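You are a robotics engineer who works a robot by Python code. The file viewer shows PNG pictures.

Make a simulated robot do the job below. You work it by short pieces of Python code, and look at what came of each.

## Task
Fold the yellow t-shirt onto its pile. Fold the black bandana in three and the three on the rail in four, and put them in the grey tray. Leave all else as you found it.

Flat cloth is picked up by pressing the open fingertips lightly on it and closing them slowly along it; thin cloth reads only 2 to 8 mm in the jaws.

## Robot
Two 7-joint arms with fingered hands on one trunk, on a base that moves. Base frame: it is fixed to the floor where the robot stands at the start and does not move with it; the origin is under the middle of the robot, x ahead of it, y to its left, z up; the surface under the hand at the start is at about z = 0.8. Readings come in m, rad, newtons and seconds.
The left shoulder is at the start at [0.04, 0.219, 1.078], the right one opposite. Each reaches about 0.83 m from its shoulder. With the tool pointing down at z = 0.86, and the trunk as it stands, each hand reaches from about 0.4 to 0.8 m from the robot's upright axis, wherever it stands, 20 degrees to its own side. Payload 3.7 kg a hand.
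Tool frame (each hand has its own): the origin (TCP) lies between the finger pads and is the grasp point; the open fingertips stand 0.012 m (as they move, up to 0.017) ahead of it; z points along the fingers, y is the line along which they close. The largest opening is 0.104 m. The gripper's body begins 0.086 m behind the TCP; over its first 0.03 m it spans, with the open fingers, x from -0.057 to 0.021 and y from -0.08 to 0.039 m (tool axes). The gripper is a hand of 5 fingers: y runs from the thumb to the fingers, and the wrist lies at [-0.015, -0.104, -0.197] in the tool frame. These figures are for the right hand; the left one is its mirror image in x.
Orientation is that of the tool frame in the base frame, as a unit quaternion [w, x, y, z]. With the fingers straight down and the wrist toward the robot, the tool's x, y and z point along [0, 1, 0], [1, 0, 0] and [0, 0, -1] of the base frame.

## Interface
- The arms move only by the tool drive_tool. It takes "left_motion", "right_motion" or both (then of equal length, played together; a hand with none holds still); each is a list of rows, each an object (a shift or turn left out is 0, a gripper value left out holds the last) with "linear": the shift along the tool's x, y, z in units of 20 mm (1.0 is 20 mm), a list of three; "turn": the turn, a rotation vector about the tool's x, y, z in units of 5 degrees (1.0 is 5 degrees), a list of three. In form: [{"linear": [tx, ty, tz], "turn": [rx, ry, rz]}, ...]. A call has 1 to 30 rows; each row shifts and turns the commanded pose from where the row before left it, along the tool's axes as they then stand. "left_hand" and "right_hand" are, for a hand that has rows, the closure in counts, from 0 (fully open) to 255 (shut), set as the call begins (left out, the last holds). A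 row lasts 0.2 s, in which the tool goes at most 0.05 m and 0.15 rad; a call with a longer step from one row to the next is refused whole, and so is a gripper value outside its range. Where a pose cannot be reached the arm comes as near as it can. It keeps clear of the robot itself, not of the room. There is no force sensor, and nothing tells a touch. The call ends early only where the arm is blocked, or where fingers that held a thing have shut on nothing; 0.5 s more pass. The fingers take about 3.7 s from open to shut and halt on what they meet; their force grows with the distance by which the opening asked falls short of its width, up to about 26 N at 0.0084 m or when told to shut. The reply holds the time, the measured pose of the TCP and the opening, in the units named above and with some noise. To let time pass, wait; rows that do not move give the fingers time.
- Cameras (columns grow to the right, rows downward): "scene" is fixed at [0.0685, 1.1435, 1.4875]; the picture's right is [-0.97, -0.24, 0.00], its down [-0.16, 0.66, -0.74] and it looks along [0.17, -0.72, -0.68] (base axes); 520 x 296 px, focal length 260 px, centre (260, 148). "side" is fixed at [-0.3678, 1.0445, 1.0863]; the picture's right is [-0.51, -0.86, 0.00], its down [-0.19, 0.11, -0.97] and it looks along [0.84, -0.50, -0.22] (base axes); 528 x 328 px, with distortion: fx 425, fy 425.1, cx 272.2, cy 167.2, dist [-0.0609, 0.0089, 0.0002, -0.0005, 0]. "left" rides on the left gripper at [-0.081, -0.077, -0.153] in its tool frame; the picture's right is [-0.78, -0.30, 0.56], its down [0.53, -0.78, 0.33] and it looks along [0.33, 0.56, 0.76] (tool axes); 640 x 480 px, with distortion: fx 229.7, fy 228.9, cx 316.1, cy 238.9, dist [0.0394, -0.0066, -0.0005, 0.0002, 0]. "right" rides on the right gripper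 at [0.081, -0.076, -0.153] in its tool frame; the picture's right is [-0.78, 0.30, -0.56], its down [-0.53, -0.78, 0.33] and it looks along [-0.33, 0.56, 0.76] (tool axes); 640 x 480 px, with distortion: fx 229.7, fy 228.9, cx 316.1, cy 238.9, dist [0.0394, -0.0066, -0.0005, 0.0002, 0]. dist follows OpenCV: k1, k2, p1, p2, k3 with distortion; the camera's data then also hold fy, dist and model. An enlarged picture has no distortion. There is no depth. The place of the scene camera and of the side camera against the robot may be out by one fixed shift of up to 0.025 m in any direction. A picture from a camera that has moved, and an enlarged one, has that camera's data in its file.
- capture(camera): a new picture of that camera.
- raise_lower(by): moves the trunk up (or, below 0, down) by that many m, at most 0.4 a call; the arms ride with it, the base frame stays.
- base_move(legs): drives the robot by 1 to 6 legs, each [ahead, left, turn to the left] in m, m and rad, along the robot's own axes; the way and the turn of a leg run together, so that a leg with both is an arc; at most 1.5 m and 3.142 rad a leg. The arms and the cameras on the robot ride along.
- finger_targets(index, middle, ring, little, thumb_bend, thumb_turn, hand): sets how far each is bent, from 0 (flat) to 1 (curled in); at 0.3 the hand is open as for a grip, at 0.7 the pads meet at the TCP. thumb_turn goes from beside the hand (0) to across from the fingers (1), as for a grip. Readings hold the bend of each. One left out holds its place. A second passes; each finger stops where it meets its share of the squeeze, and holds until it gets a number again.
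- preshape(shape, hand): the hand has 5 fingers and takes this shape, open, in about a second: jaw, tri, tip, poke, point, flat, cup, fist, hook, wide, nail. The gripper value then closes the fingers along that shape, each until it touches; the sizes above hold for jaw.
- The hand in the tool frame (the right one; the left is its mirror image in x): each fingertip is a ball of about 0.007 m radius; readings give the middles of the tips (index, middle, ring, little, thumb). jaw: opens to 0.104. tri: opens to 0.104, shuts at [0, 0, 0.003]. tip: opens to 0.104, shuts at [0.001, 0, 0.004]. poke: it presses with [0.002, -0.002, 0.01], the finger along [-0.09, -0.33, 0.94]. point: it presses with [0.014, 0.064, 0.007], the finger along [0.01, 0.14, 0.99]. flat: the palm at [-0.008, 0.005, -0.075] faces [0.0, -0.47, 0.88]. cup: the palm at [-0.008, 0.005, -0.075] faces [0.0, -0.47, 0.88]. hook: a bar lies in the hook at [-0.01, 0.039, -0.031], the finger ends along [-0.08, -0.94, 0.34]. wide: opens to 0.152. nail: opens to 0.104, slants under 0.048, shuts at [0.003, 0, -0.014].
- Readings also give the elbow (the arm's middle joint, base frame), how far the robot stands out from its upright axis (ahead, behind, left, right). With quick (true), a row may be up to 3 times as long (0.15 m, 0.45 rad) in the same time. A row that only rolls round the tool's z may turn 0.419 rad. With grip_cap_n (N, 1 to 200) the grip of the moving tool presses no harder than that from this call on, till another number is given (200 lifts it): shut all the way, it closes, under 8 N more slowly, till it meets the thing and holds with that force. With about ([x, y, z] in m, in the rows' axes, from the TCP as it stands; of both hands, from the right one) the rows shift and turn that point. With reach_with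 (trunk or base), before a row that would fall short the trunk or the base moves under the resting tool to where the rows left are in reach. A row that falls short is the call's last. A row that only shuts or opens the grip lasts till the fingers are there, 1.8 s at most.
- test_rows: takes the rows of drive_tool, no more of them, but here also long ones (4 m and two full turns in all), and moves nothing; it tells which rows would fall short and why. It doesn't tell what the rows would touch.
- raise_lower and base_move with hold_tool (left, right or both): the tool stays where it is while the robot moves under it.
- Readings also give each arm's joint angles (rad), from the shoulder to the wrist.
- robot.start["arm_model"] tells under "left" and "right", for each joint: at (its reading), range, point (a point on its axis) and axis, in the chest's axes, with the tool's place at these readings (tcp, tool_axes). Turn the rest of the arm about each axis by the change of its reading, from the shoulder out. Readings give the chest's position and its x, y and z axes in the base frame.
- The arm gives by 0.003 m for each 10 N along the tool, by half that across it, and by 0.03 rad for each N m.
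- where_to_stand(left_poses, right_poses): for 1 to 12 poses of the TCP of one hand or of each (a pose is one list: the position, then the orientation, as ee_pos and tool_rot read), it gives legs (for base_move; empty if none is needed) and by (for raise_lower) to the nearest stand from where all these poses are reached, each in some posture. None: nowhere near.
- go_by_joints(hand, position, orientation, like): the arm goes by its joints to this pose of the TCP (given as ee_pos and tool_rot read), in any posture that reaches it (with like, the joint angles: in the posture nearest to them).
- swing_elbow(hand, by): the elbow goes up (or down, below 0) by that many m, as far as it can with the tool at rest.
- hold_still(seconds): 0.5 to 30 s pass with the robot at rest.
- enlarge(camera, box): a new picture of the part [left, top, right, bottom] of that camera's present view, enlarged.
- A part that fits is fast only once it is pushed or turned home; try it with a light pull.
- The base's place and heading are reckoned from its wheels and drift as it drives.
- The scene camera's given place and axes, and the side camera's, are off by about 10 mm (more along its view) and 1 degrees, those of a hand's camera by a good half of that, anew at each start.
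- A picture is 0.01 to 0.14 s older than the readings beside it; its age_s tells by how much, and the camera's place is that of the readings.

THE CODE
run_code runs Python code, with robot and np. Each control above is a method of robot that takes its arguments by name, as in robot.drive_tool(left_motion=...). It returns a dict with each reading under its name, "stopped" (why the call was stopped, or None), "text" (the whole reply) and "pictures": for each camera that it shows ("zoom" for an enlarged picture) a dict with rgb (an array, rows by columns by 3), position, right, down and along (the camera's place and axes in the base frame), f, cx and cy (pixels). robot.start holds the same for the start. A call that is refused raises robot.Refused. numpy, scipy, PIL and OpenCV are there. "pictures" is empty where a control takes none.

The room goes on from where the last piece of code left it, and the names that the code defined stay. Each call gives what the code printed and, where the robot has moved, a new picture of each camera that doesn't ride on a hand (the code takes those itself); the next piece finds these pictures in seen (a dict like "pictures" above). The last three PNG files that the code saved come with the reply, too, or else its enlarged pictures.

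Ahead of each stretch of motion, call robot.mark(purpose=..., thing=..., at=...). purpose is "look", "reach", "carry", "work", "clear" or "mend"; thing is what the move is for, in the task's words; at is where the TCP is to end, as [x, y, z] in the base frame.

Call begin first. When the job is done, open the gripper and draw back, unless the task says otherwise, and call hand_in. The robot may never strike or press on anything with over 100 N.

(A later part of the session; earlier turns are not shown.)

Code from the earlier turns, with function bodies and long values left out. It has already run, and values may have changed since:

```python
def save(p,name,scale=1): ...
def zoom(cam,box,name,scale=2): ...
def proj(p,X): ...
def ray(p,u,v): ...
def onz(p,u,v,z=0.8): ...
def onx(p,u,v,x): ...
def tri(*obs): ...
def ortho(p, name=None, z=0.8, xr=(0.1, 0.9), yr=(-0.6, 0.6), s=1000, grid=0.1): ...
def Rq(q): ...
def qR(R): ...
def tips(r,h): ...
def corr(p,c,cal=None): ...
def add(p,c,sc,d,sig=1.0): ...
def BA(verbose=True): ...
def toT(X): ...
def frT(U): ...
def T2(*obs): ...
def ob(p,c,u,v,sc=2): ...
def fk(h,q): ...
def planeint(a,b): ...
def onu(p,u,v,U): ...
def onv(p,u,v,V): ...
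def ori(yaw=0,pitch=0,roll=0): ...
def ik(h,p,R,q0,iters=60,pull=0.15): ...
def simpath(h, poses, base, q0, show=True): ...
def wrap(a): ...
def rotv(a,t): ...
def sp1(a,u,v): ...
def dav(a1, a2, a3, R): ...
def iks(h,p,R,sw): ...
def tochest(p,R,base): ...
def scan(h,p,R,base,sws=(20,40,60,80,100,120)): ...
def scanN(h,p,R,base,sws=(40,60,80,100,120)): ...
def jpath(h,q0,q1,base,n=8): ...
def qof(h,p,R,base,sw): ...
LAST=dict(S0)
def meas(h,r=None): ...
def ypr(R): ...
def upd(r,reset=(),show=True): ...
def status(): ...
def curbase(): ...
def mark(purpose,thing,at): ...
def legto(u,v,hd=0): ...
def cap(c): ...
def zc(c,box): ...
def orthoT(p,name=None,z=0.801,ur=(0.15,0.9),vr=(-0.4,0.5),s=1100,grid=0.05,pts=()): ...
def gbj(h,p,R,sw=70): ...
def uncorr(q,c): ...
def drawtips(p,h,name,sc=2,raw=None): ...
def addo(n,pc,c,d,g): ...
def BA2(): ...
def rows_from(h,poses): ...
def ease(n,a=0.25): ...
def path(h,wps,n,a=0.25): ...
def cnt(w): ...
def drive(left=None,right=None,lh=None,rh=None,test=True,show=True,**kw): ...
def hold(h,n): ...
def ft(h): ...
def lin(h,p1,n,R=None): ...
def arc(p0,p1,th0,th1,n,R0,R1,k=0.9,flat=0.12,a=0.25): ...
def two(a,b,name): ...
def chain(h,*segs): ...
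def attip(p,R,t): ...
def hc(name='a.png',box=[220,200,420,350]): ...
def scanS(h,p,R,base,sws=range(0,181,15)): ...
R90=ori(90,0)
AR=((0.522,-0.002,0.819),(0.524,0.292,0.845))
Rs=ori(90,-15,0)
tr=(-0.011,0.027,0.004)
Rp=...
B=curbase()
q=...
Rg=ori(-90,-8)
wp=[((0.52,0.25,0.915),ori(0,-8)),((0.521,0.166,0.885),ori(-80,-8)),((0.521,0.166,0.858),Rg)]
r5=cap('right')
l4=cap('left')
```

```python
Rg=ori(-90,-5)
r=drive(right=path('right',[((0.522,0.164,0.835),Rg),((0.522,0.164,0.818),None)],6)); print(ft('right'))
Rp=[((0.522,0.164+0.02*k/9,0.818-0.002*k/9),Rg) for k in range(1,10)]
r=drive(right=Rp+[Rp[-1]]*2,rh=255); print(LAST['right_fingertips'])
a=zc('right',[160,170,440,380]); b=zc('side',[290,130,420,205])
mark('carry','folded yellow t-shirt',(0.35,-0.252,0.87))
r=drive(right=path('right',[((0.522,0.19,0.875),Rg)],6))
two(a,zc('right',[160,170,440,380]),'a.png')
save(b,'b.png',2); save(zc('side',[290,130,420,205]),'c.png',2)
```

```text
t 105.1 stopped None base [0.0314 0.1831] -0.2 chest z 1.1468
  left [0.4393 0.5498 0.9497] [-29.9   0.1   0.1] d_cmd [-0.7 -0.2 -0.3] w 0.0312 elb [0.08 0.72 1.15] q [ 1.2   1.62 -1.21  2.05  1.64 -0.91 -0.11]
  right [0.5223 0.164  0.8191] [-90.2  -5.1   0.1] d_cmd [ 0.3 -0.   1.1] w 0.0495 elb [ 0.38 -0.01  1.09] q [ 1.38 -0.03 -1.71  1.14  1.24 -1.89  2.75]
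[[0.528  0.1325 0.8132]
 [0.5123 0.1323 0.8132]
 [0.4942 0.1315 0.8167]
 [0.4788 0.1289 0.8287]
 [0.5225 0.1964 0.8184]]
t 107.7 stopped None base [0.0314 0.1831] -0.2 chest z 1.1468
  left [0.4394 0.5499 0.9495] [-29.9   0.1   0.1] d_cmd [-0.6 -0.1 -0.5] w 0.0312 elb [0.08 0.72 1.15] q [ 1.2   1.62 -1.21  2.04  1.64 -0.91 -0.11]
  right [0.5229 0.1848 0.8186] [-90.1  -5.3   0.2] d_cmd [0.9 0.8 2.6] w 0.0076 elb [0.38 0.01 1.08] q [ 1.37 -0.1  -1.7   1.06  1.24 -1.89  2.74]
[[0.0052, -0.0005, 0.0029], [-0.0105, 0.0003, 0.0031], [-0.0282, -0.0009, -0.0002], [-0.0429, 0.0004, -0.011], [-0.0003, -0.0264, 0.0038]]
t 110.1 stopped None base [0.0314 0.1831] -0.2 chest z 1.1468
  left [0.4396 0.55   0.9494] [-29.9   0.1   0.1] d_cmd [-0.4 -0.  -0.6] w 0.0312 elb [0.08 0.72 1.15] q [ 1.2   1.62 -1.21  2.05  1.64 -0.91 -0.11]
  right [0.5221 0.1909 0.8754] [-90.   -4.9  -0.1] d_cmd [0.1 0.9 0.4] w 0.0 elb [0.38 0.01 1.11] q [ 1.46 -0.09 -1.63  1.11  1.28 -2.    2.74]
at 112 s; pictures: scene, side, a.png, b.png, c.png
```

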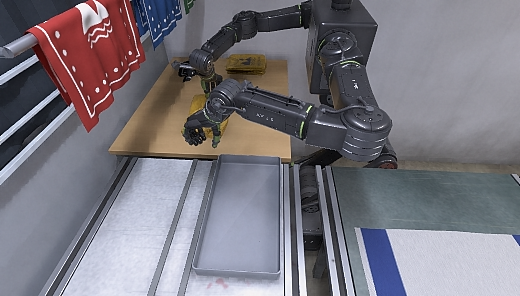

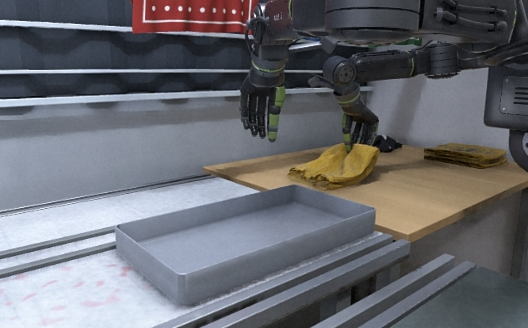

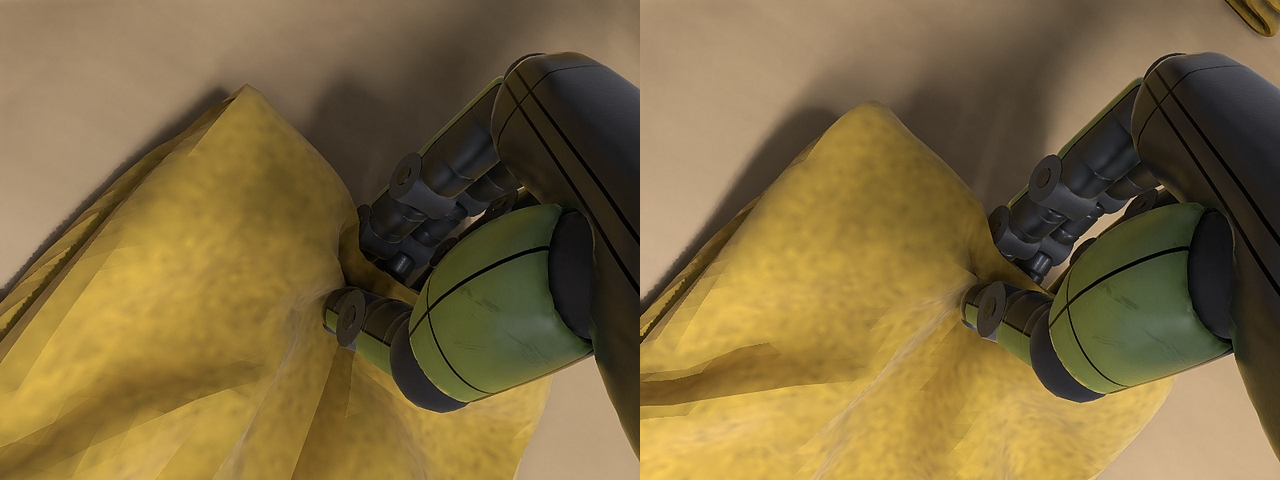

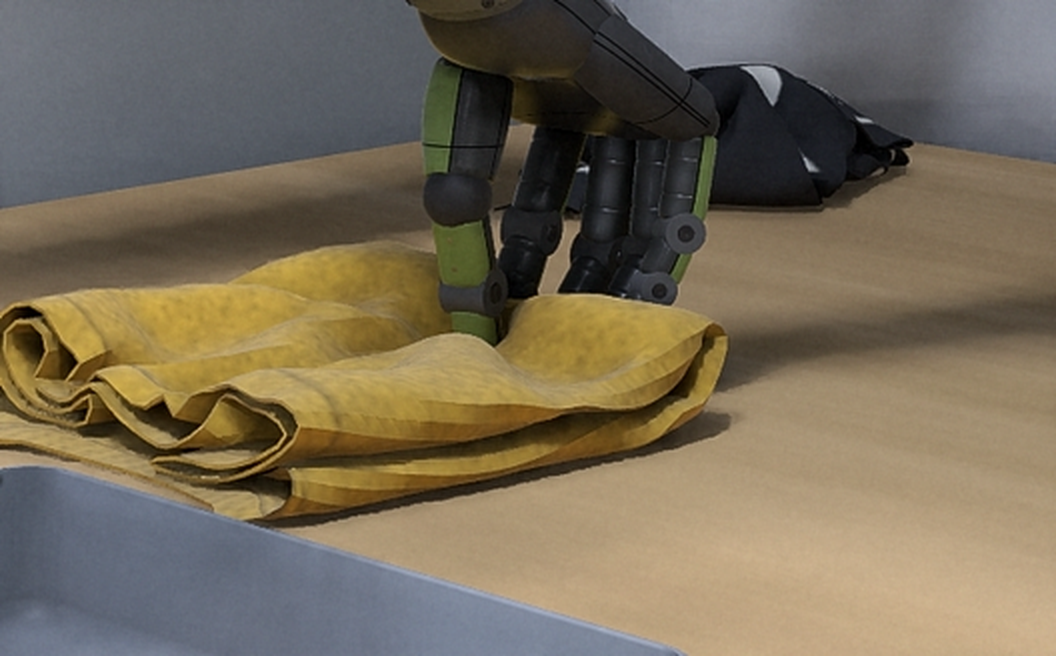

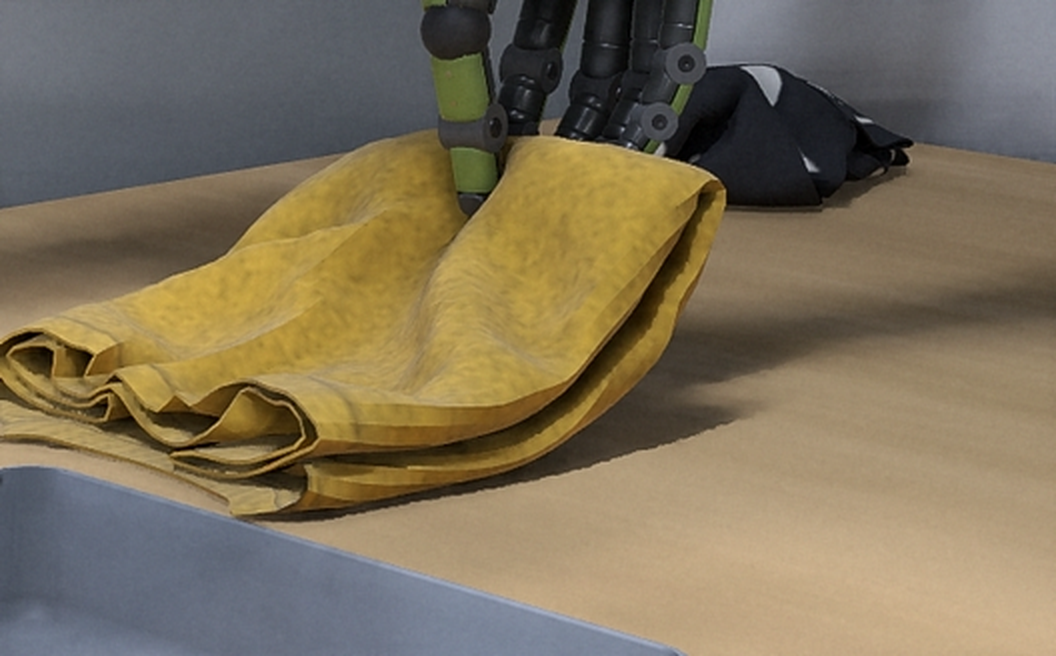

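```python
B=curbase()
wp=[((0.518,0.205,0.94),ori(-70,0)),((0.505,0.19,1.02),ori(-40,8)),((0.50,0.12,1.08),ori(0,20))]
q=simpath('right',wp,B,LAST['right_joint angles'])
B2=(-0.17,0.2,0,1.147)
wp2=[((0.50,0.12,1.08),ori(0,20)),((0.50,-0.10,1.09),ori(0,35)),((0.50,-0.252,1.08),ori(0,40)),((0.43,-0.252,0.96),ori(0,45)),((0.35,-0.252,0.87),ori(0,45))]
simpath('right',wp2,B2,q)
for sw in (20,40):
    print(sw); simpath('right',wp2,B2,qof('right',*wp2[0],B2,sw) if qof('right',*wp2[0],B2,sw) is not None else qof('right',*wp2[0],B2,sw+30))
r=drive(right=path('right',wp,20,a=0.2))
save(zc('side',[250,40,450,205]),'c.png',2)
save(cap('left'),'a.png',1.5)
```

```text
right [0.518 0.205 0.94 ] err 0.000 q [ 1.68 -0.13 -1.76  1.24  1.38 -1.96  2.52] elb [0.38 0.02 1.18] wr [0.47 0.3  1.14]
right [0.505 0.19  1.02 ] err 0.000 q [ 2.02 -0.01 -1.87  1.65  1.4  -1.76  2.24] elb [ 0.36 -0.02  1.28] wr [0.4  0.26 1.2 ]
right [0.5  0.12 1.08] err 0.000 q [ 2.23  0.5  -1.94  2.21  1.01 -1.35  1.83] elb [ 0.3  -0.17  1.32] wr [0.33 0.1  1.23]
right [0.5  0.12 1.08] err 0.000 q [ 1.95  0.38 -1.9   1.42  1.   -1.    1.3 ] elb [ 0.15 -0.12  1.25] wr [0.33 0.1  1.23]
right [ 0.5  -0.1   1.09] err 0.000 q [ 1.89  0.98 -1.88  1.64  0.62 -0.68  1.24] elb [ 0.05 -0.27  1.2 ] wr [ 0.3  -0.12  1.19]
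right [ 0.5   -0.252  1.08 ] err 0.000 q [ 1.88  1.18 -1.95  1.41  0.8  -0.26  0.93] elb [ 0.   -0.31  1.18] wr [ 0.29 -0.27  1.16]
right [ 0.43  -0.252  0.96 ] err 0.000 q [ 0.89  1.36 -1.17  1.65 -0.49 -0.3   1.96] elb [-0.06 -0.33  1.1 ] wr [ 0.22 -0.27  1.03]
right [ 0.35  -0.252  0.87 ] err 0.000 q [ 0.45  1.45 -1.07  1.76 -1.11 -0.55  2.54] elb [-0.1  -0.33  1.1 ] wr [ 0.14 -0.27  0.94]
20
right [0.5  0.12 1.08] err 0.000 q [ 1.11 -0.01 -0.41  1.42  0.03 -1.53  0.4 ] elb [ 0.16 -0.01  1.02] wr [0.33 0.11 1.23]
right [ 0.5  -0.1   1.09] err 0.000 q [ 0.87  0.4  -0.1   1.64  0.35 -1.22  0.13] elb [ 0.11 -0.14  0.97] wr [ 0.3  -0.11  1.19]
right [ 0.5   -0.252  1.08 ] err 0.000 q [ 0.81  0.63  0.08  1.41  0.72 -0.96 -0.2 ] elb [ 0.07 -0.21  0.98] wr [ 0.29 -0.27  1.16]
right [ 0.43  -0.252  0.96 ] err 0.000 q [ 0.28  0.58  0.28  1.65  0.86 -0.67 -0.31] elb [-0.04 -0.2   0.9 ] wr [ 0.22 -0.27  1.03]
right [ 0.35  -0.252  0.87 ] err 0.000 q [-0.11  0.56  0.37  1.76  1.1  -0.44 -0.51] elb [-0.14 -0.19  0.88] wr [ 0.14 -0.27  0.94]
40
right [0.5  0.12 1.08] err 0.000 q [ 1.22  0.17 -0.68  1.42  0.27 -1.49  0.63] elb [ 0.17 -0.06  1.05] wr [0.33 0.1  1.23]
right [ 0.5  -0.1   1.09] err 0.000 q [ 0.96  0.67 -0.43  1.64  0.49 -1.1   0.43] elb [ 0.09 -0.21  1.02] wr [ 0.3  -0.11  1.19]
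right [ 0.5   -0.252  1.08 ] err 0.000 q [ 0.85  0.91 -0.3   1.41  0.88 -0.75  0.08] elb [ 0.03 -0.27  1.03] wr [ 0.29 -0.27  1.16]
right [ 0.43  -0.252  0.96 ] err 0.000 q [ 0.22  0.95 -0.05  1.65  0.7  -0.38  0.26] elb [-0.07 -0.28  0.97] wr [ 0.22 -0.27  1.03]
right [ 0.35  -0.252  0.87 ] err 0.000 q [-0.22  0.86  0.16  1.76  0.61 -0.16  0.26] elb [-0.16 -0.26  0.94] wr [ 0.14 -0.27  0.94]
t 117.6 stopped None base [0.0314 0.1831] -0.2 chest z 1.147
  left [0.4396 0.5499 0.9494] [-29.8   0.1   0.1] d_cmd [-0.4 -0.1 -0.6] w 0.0312 elb [0.08 0.72 1.15] q [ 1.2   1.62 -1.21  2.04  1.65 -0.91 -0.12]
  right [0.4994 0.1213 1.0798] [ 0.1 20.  -0.2] d_cmd [-0.6  1.3 -0.2] w 0.0 elb [ 0.32 -0.18  1.29] q [ 2.12  0.52 -1.82  2.22  0.98 -1.45  1.78]
at 119 s; pictures: scene, side, c.png, a.png
```

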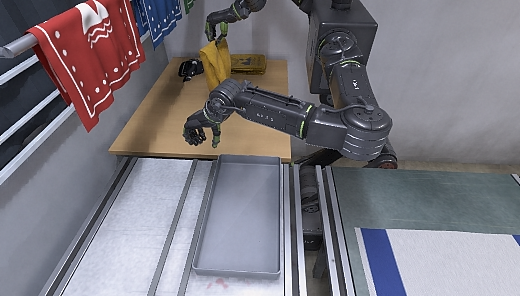

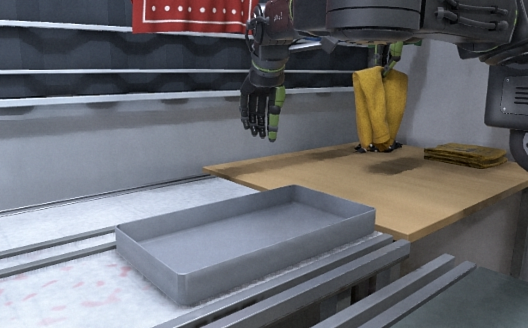

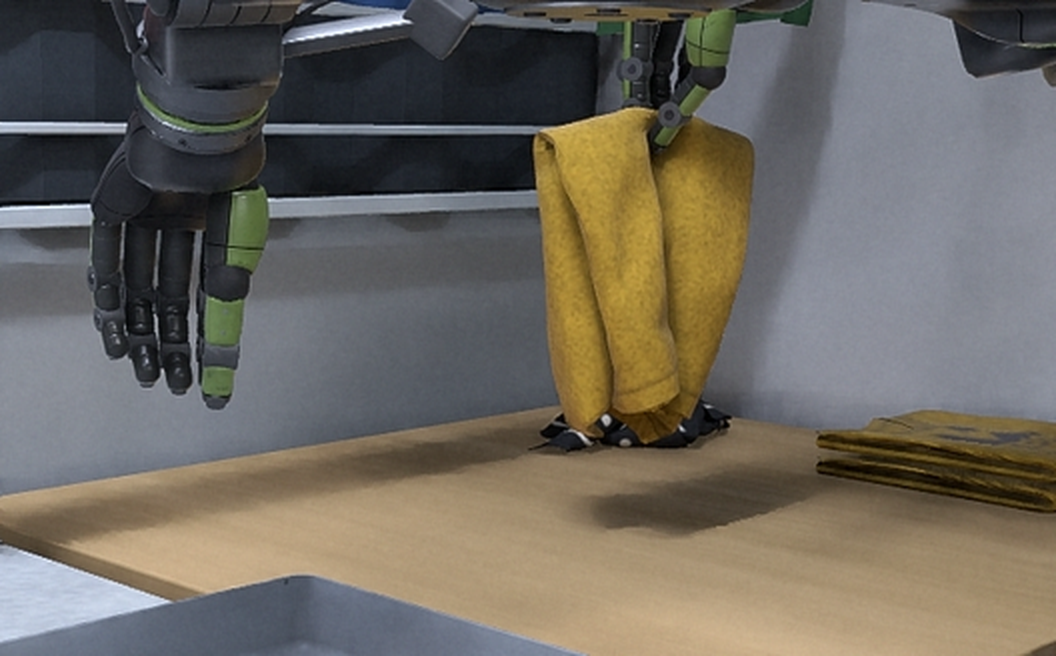

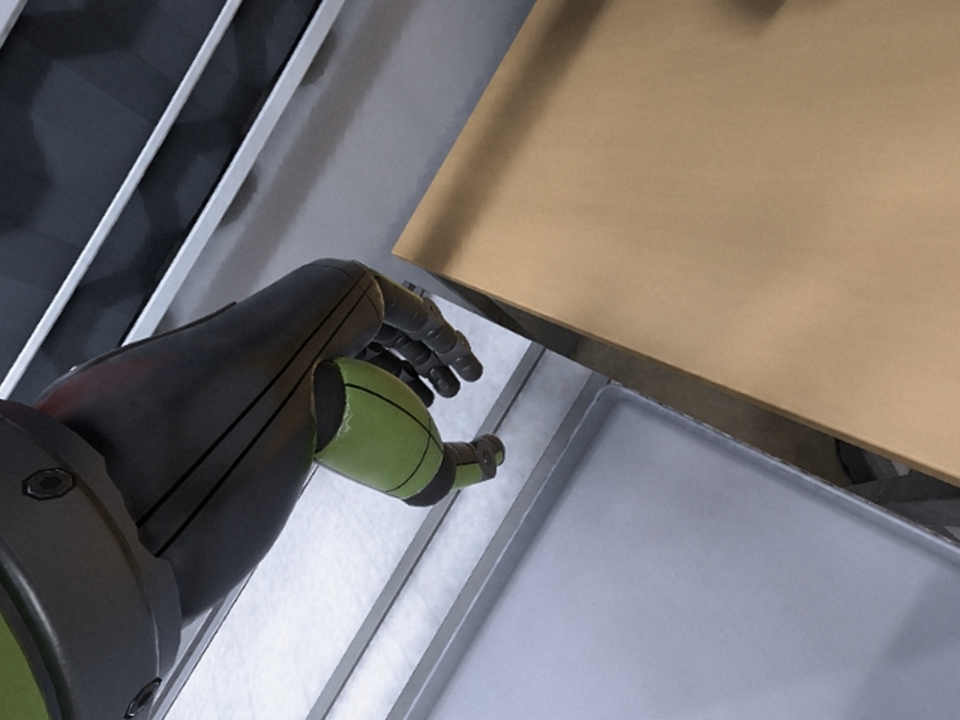

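```python
r=robot.base_move(legs=[legto(-0.16,0.20,0)],hold_tool='right'); upd(r,('left','right'))
by=1.03-toT(LAST['right_elbow'])[2]; print(by)
r=robot.swing_elbow(hand='right',by=float(by)); upd(r,('right',))
B=curbase()
simpath('right',wp2,B,LAST['right_joint angles'])
save(zc('side',[290,40,528,205]),'c.png',2)
save(zc('scene',[170,10,290,100]),'b.png',2)
```

```text
t 123.5 stopped None base [-0.1588  0.1993] 0.7 chest z 1.1462
  left [0.2429 0.5712 0.9492] [-29.3   0.2   0. ] d_cmd [0. 0. 0.] w 0.0312 elb [-0.12  0.74  1.15] q [ 1.2   1.62 -1.21  2.04  1.65 -0.91 -0.11]
  right [0.4988 0.1264 1.0786] [ 0.4 20.2  0. ] d_cmd [0. 0. 0.] w 0.0 elb [ 0.16 -0.13  1.25] q [ 1.95  0.42 -1.86  1.49  0.96 -1.04  1.33]
-0.22099999999999986
t 126.2 stopped None base [-0.1588  0.1993] 0.7 chest z 1.1461
  left [0.2423 0.5711 0.9496] [-29.3   0.1   0.1] d_cmd [-0.5 -0.1  0.4] w 0.0312 elb [-0.12  0.74  1.15] q [ 1.2   1.62 -1.21  2.05  1.65 -0.91 -0.11]
  right [0.4982 0.1259 1.0783] [ 0.4 20.1  0.1] d_cmd [0. 0. 0.] w 0.0 elb [ 0.18 -0.05  1.03] q [ 1.15  0.13 -0.59  1.49  0.19 -1.55  0.57]
right [0.5  0.12 1.08] err 0.000 q [ 1.16  0.14 -0.59  1.48  0.2  -1.55  0.57] elb [ 0.18 -0.05  1.04] wr [0.33 0.1  1.23]
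right [ 0.5  -0.1   1.09] err 0.000 q [ 0.88  0.62 -0.29  1.7   0.45 -1.17  0.35] elb [ 0.1  -0.2   0.99] wr [ 0.3  -0.11  1.19]
right [ 0.5   -0.252  1.08 ] err 0.000 q [ 0.76  0.85 -0.12  1.47  0.84 -0.83  0.02] elb [ 0.05 -0.26  1.01] wr [ 0.29 -0.27  1.16]
right [ 0.43  -0.252  0.96 ] err 0.000 q [ 0.15  0.85  0.13  1.7   0.8  -0.47  0.05] elb [-0.06 -0.26  0.94] wr [ 0.22 -0.27  1.03]
right [ 0.35  -0.252  0.87 ] err 0.000 q [-0.28  0.8   0.26  1.79  0.84 -0.2  -0.01] elb [-0.16 -0.25  0.93] wr [ 0.14 -0.27  0.94]
at 128 s; pictures: scene, side, c.png, b.png
```

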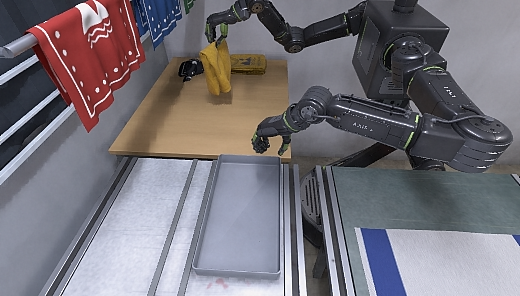

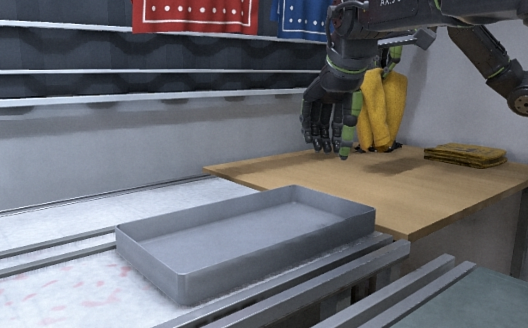

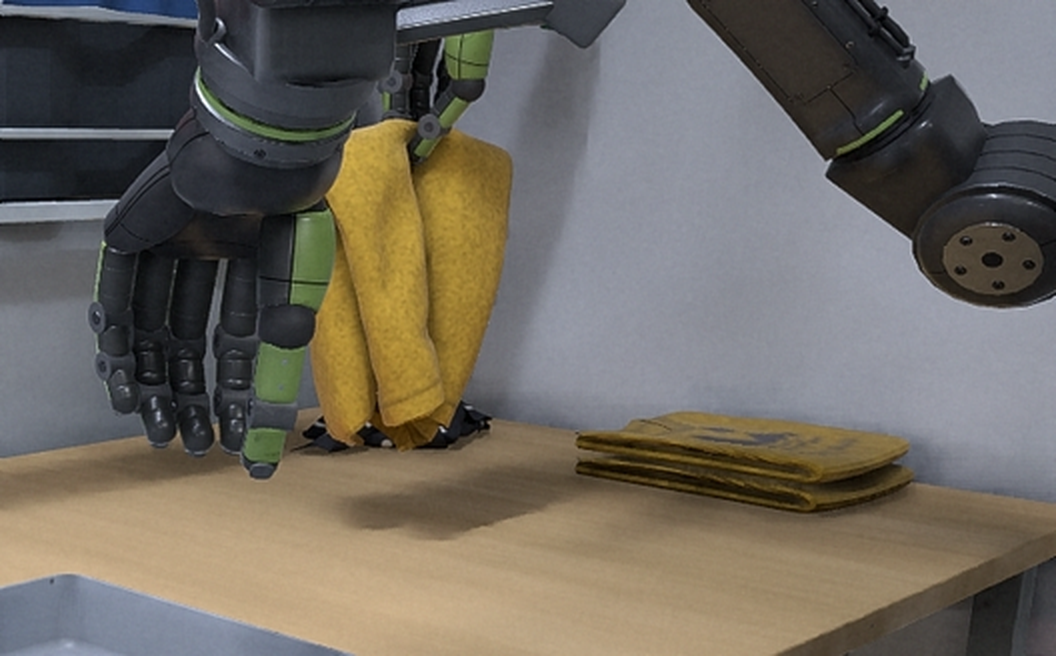

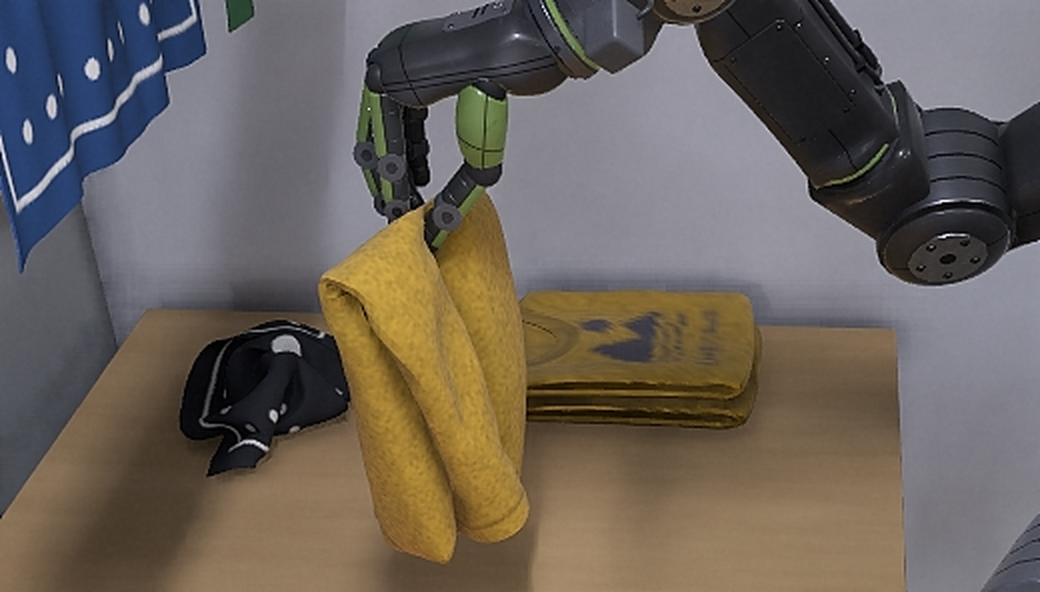

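```python
r=drive(right=path('right',[((0.505,-0.08,1.085),ori(0,35)),((0.51,-0.24,1.075),ori(0,48))],15)); print(LAST['stands out'])
save(zc('side',[340,40,528,185]),'c.png',2)
save(zc('scene',[190,0,290,85]),'b.png',2)
r5=cap('right'); save(r5,'a.png',1.5)
```

```text
t 131.7 stopped None base [-0.1587  0.1993] 0.7 chest z 1.1459
  left [0.2422 0.5705 0.9497] [-29.3   0.1   0.1] d_cmd [-0.6 -0.7  0.5] w 0.0312 elb [-0.12  0.74  1.15] q [ 1.2   1.62 -1.21  2.04  1.65 -0.91 -0.12]
  right [ 0.5092 -0.2391  1.0765] [-0.3 48.1  0. ] d_cmd [-0.8  0.9  1.5] w 0.0 elb [ 0.03 -0.26  1.  ] q [ 0.69  0.86 -0.17  1.51  0.76 -0.61  0.12]
[0.68, 0.36, 0.6, 0.52]
at 133 s; pictures: scene, side, c.png, b.png, a.png
```

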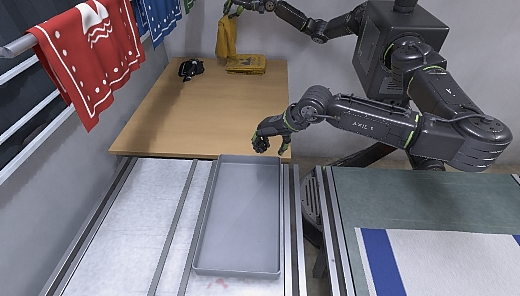

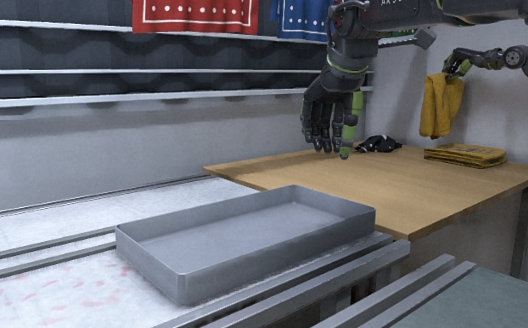

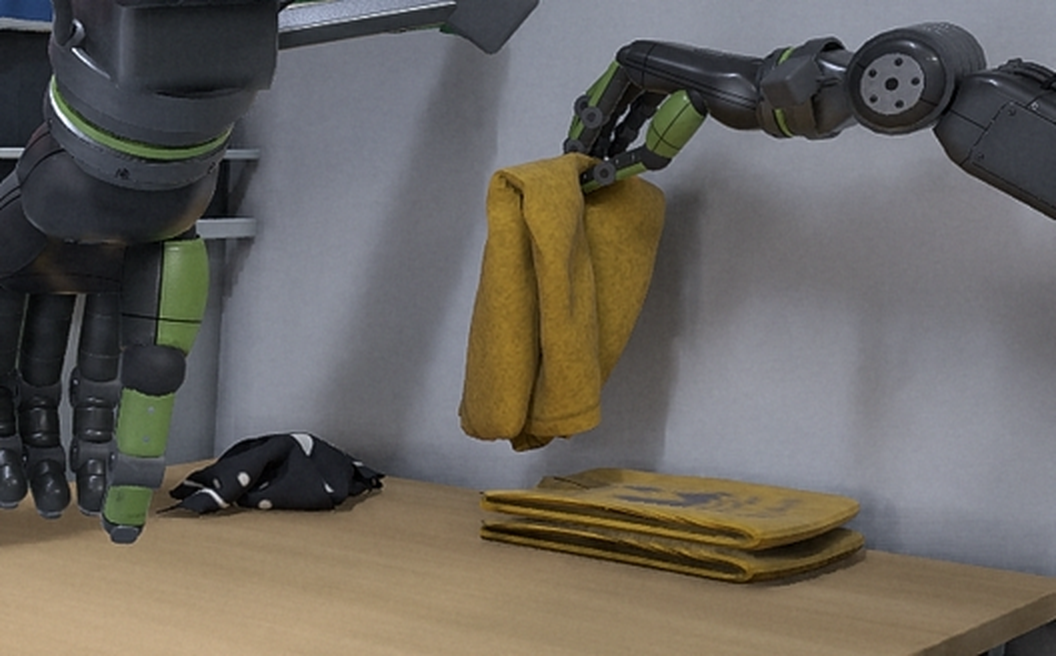

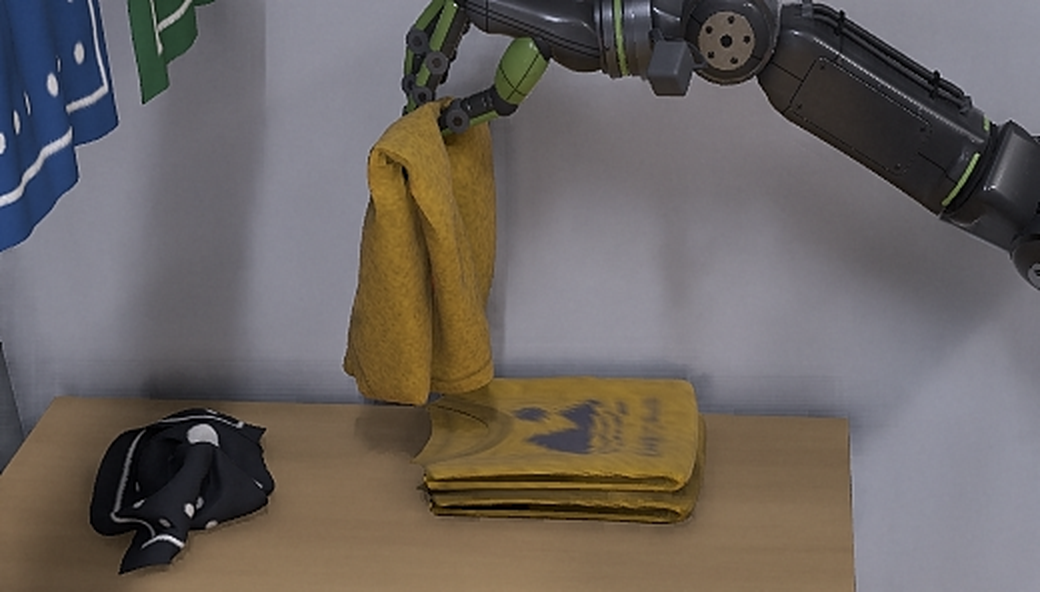

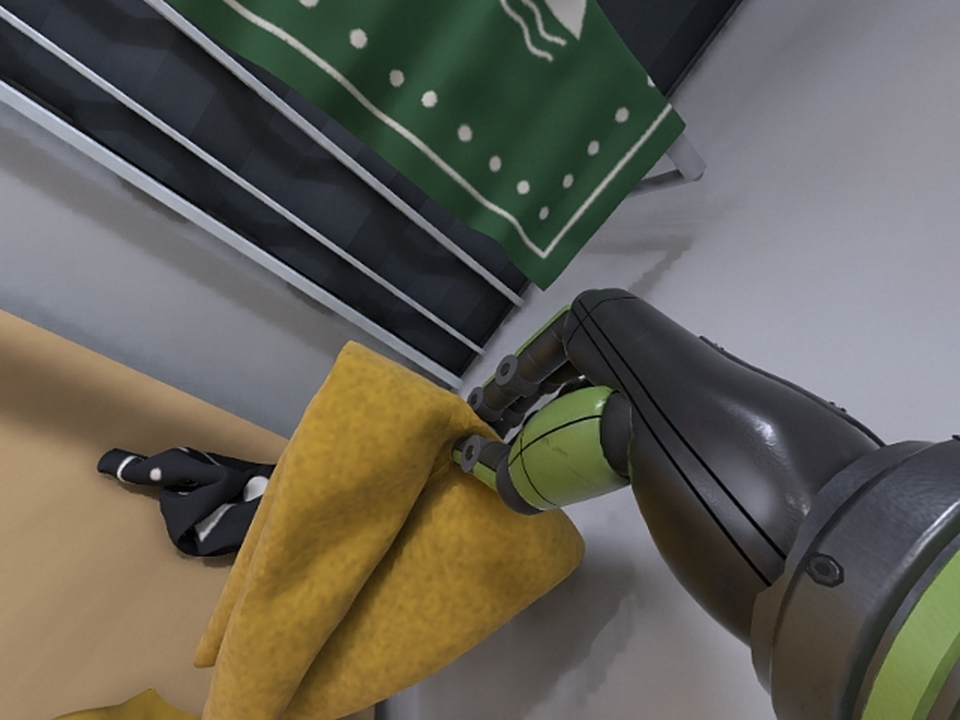

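```python
a=zc('side',[340,40,528,185]); b=zc('scene',[190,0,290,85])
def t2(p1,uv1,p2,uv2,sc=2): return T2((p1,uv1[0]/sc,uv1[1]/sc),(p2,uv2[0]/sc,uv2[1]/sc))
print('shoulder L',t2(a,(522,434),b,(428,403)))
print('collar',t2(a,(461,420),b,(345,368)))
print('hem L',t2(a,(599,426),b,(493,381)))
print('crease L',t2(a,(497,175),b,(374,150)))
print('thumb',t2(a,(591,183),b,(447,122)),ft('right')[4])
print('pile tl',t2(a,(483,494),b,(428,475)),'pile near-left top',t2(a,(757,538),b,(683,480)),'near-right top',t2(a,(858,503),b,(694,382)),'far-right top',t2(a,(590,470),b,(460,379)))
print('pile bottom',t2(a,(750,581),b,(680,521)),t2(a,(481,538),b,(432,514)))
print('crease R',T2((a,664/2,200/2),(r5,584/1.5,548/1.5)),'crease L',T2((a,497/2,175/2),(r5,350/1.5,343/1.5)))
```

```text
shoulder L (array([ 0.5138, -0.2069,  0.8699]), [0.003, 0.003])
collar (array([ 0.5898, -0.2572,  0.8696]), [0.001, 0.001])
hem L (array([ 0.4661, -0.2271,  0.8796]), [0.0029, 0.0029])
crease L (array([ 0.5313, -0.1758,  1.0586]), [0.0001, 0.0001])
thumb (array([ 0.4934, -0.242 ,  1.055 ]), [0.0027, 0.0027]) [ 0.5003 -0.2375  1.0643]
pile tl (array([ 0.5111, -0.159 ,  0.8328]), [0.0002, 0.0002]) pile near-left top (array([ 0.3189, -0.1651,  0.8316]), [0.0008, 0.0008]) near-right top (array([ 0.3194, -0.3275,  0.8355]), [0.0013, 0.0013]) far-right top (array([ 0.5115, -0.3193,  0.8347]), [0.0024, 0.0024])
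pile bottom (array([ 0.3194, -0.1601,  0.8022]), [0.0012, 0.0012]) (array([ 0.5111, -0.1613,  0.7997]), [0.0004, 0.0004])
crease R (array([ 0.4942, -0.3407,  1.0444]), [0.0073, 0.0073]) crease L (array([ 0.5273, -0.1638,  1.0665]), [0.0082, 0.0082])
at 133 s; pictures: 228_zoom.png, 229_zoom.png
```

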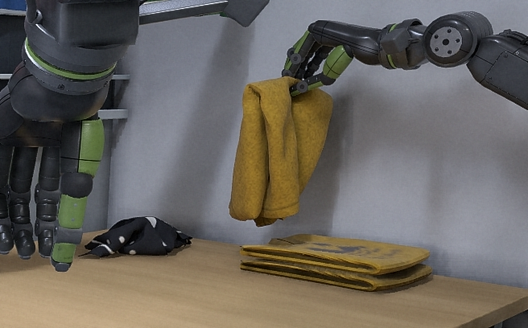

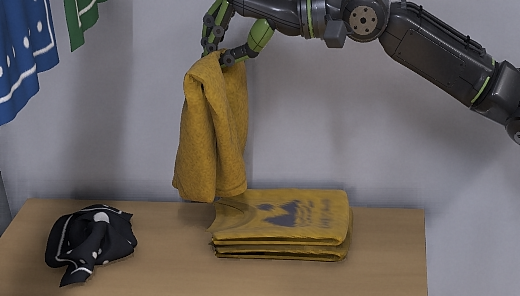

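```python
wp=[((0.56,-0.233,1.06),ori(2,48)),((0.565,-0.233,1.03),ori(3,48)),((0.52,-0.233,0.99),ori(3,48)),((0.45,-0.233,0.935),ori(3,48))]
r=drive(right=path('right',wp,14)); print(LAST['stands out'])
save(zc('side',[380,80,528,185]),'c.png',2)
save(zc('scene',[200,20,290,85]),'b.png',2)
r5=cap('right'); save(r5,'a.png',1.5)
```

```text
t 136.7 stopped None base [-0.1587  0.1993] 0.7 chest z 1.1459
  left [0.242  0.5704 0.9498] [-29.3   0.1   0.1] d_cmd [-0.8 -0.8  0.6] w 0.0312 elb [-0.12  0.74  1.15] q [ 1.2   1.62 -1.21  2.04  1.65 -0.91 -0.12]
  right [ 0.4492 -0.2323  0.9364] [ 2.9 48.  -0.2] d_cmd [-0.8  0.7  1.4] w 0.0 elb [-0.06 -0.26  0.95] q [ 0.2   0.86 -0.04  1.61  0.83 -0.28  0.04]
[0.62, 0.36, 0.6, 0.53]
at 137 s; pictures: scene, side, c.png, b.png, a.png
```

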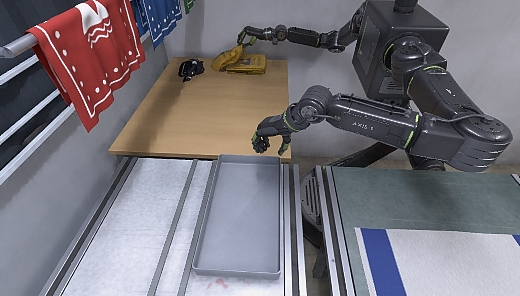

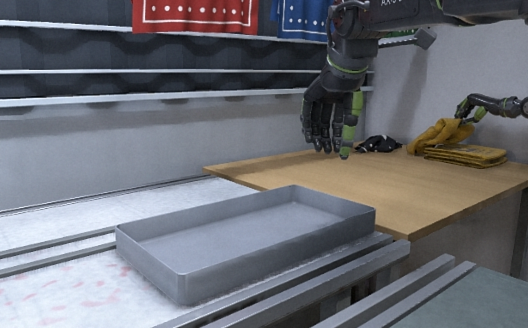

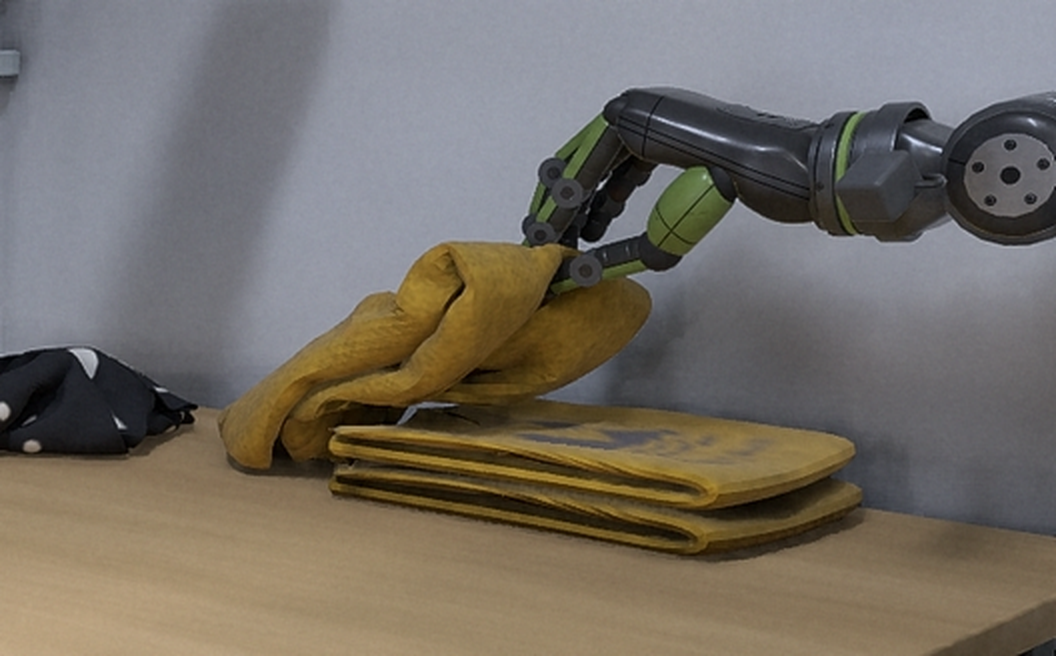

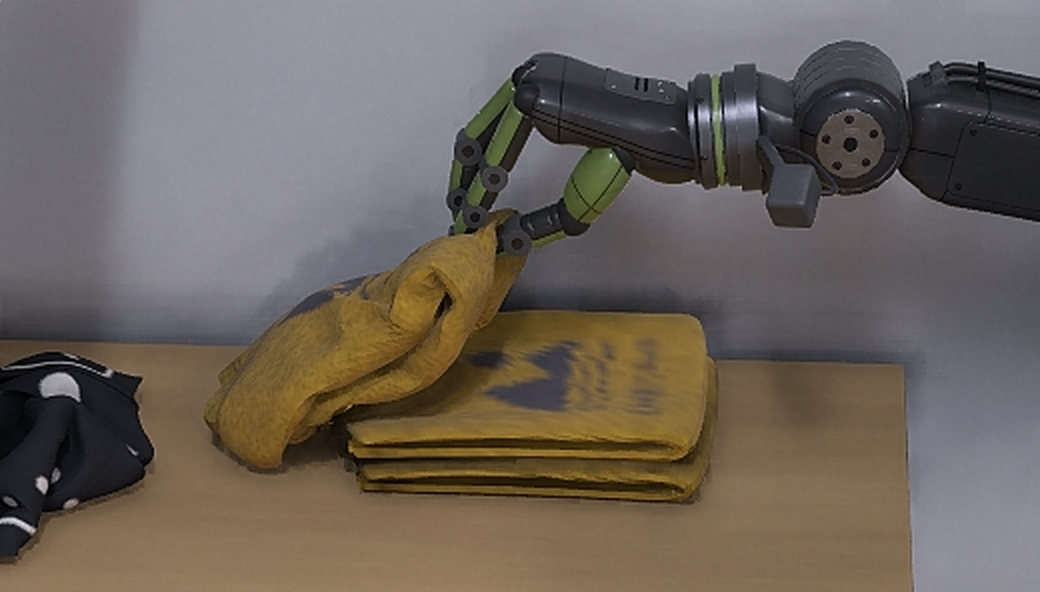

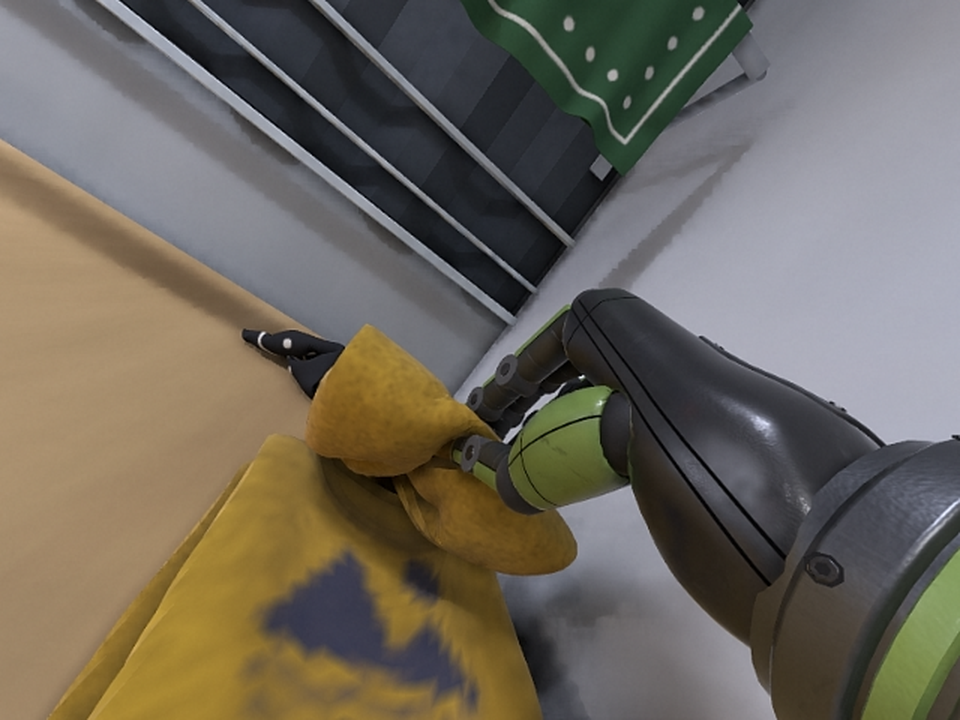

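```python
wp=[((0.40,-0.233,0.895),ori(3,48)),((0.352,-0.233,0.868),ori(3,48))]
r=drive(right=path('right',wp,9)); print(LAST['stands out'])
def pilepics():
    save(zc('side',[390,110,528,185]),'c.png',2)
    save(zc('scene',[205,35,285,85]),'b.png',2)
    r5=cap('right'); save(r5,'a.png',1.5); return r5
r5=pilepics()
```

```text
t 139.0 stopped None base [-0.1587  0.1993] 0.7 chest z 1.1457
  left [0.2412 0.5709 0.9502] [-29.3   0.1   0.1] d_cmd [-1.7 -0.3  1. ] w 0.0312 elb [-0.12  0.74  1.15] q [ 1.2   1.62 -1.21  2.04  1.65 -0.91 -0.12]
  right [ 0.3503 -0.232   0.8709] [ 3.2 48.3 -0.4] d_cmd [-1.7  1.   2.9] w 0.0 elb [-0.16 -0.26  0.94] q [-0.28  0.83  0.18  1.79  0.8  -0.08  0.04]
[0.52, 0.36, 0.6, 0.53]
at 140 s; pictures: scene, side, c.png, b.png, a.png
```

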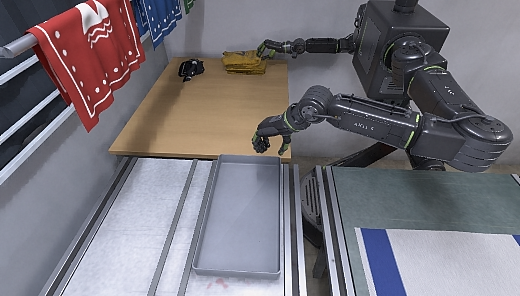

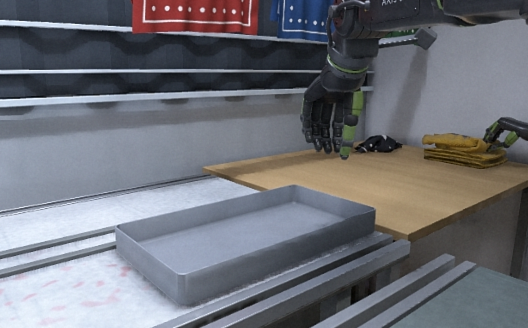

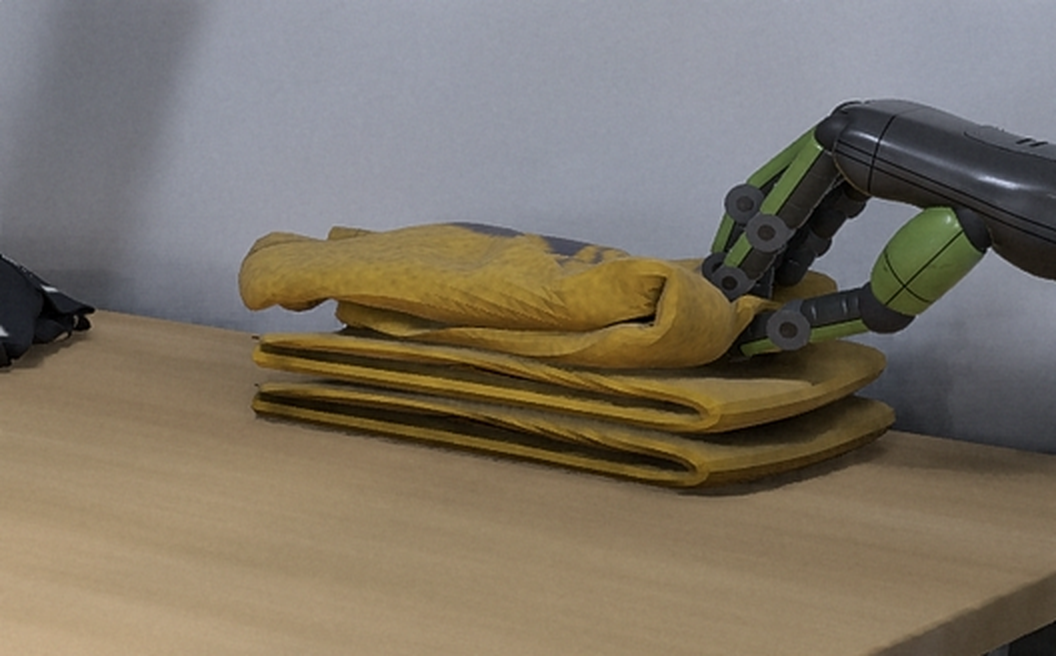

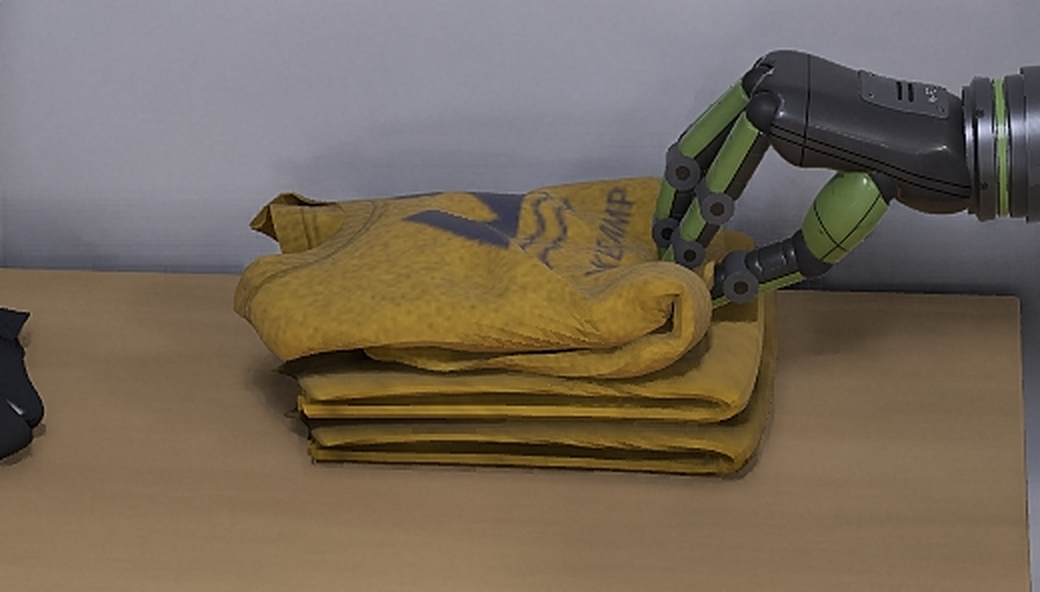

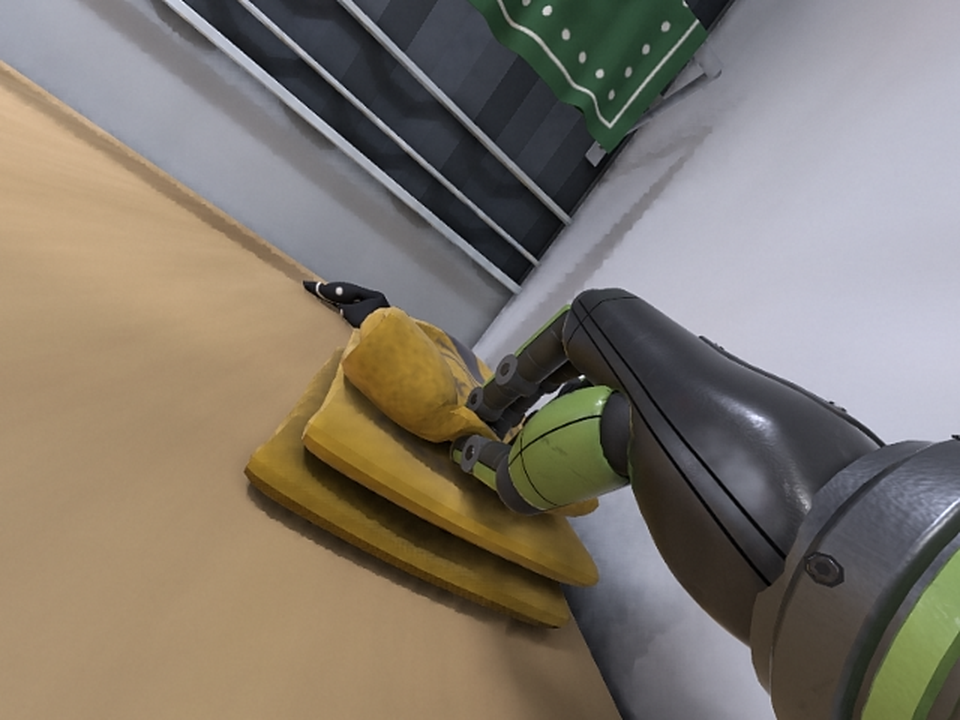

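```python
B=curbase()
mark('clear','folded yellow t-shirt',(0.29,-0.233,0.89))
w1=[((0.349,-0.233,0.879),ori(3,48))]
w2=[((0.295,-0.233,0.885),ori(2,42)),((0.30,-0.23,0.94),ori(-10,25)),((0.385,-0.225,0.975),ori(-45,0))]
simpath('right',w1+w2,B,LAST['right_joint angles'])
for p,R in [((0.46,-0.24,0.86),ori(-90,0)),((0.36,-0.24,0.86),ori(-90,0)),((0.46,-0.24,0.86),ori(0,0))]: scanS('right',p,R,B)
```

```text
right [ 0.349 -0.233  0.879] err 0.000 q [-0.3   0.84  0.21  1.82  0.8  -0.11  0.05] elb [-0.16 -0.26  0.94] wr [ 0.13 -0.26  0.93]
right [ 0.295 -0.233  0.885] err 0.000 q [-0.52  0.8   0.43  2.01  0.8  -0.28  0.09] elb [-0.21 -0.26  0.95] wr [ 0.09 -0.26  0.96]
right [ 0.3  -0.23  0.94] err 0.000 q [-0.16  0.82  0.41  2.19  0.58 -1.1   0.4 ] elb [-0.13 -0.26  0.93] wr [ 0.12 -0.21  1.07]
right [ 0.385 -0.225  0.975] err 0.000 q [ 0.84  0.75 -0.3   1.65  0.36 -1.87  0.85] elb [ 0.07 -0.23  1.  ] wr [ 0.3  -0.16  1.17]
right [ 0.46 -0.24  0.86] [-90.   0.   0.] D 0.583 sw:0(0.37) 15(0.32) 30(0.29) 45(0.30) 60(0.32) 75(0.37) 90(0.44) 105(0.52) 120(0.43) 135(0.15)
      best 105 q [ 1.51  0.55 -1.84  0.74  1.12 -1.49  1.86] E [ 0.16 -0.17  1.12] W [ 0.45 -0.14  1.06]
right [ 0.36 -0.24  0.86] [-90.   0.   0.] D 0.487 sw:0(0.12) 15(0.03) 60(0.03) 75(0.12) 90(0.25) 105(0.40) 120(0.28)
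      best 105 q [ 1.6   0.91 -1.92  1.43  1.09 -1.61  2.17] E [ 0.09 -0.26  1.15] W [ 0.35 -0.14  1.06]
right [ 0.46 -0.24  0.86] [0. 0. 0.] D 0.537 sw:0(0.60) 15(0.65) 30(0.73) 45(0.83) 60(0.94) 75(1.07) 90(1.09) 105(0.70) 120(0.30)
      best 90 q [ 1.31  1.   -1.44  1.13  1.36 -0.8   0.2 ] E [ 0.07 -0.28  1.1 ] W [ 0.36 -0.25  1.06]
at 140 s; pictures: none, as the robot has not moved
```

```python
w2=[((0.295,-0.233,0.885),ori(2,42)),((0.31,-0.23,0.945),ori(-10,25)),((0.40,-0.23,0.965),ori(-40,0))]
r=drive(right=chain('right',(w1,4),(w2,18)),rh=cnt(0.02)); print(LAST['stands out'])
r5=pilepics()
two(orthoT(r5,z=0.875,ur=(0.27,0.58),vr=(-0.39,-0.1),s=1800),zc('right',[130,190,450,430]),'a.png')
```

```text
t 145.4 stopped None base [-0.1587  0.1993] 0.7 chest z 1.1464
  left [0.2421 0.5708 0.9496] [-29.3   0.1   0.1] d_cmd [-0.8 -0.4  0.4] w 0.0312 elb [-0.12  0.74  1.15] q [ 1.2   1.62 -1.21  2.04  1.65 -0.91 -0.12]
  right [ 0.3991 -0.2301  0.966 ] [-40.2   0.2   0. ] d_cmd [-0.9 -0.1  1. ] w 0.0204 elb [ 0.07 -0.22  1.  ] q [ 0.82  0.71 -0.25  1.59  0.35 -1.79  0.73]
[0.6, 0.35, 0.6, 0.5]
at 145 s; pictures: scene, side, c.png, b.png, a.png
```

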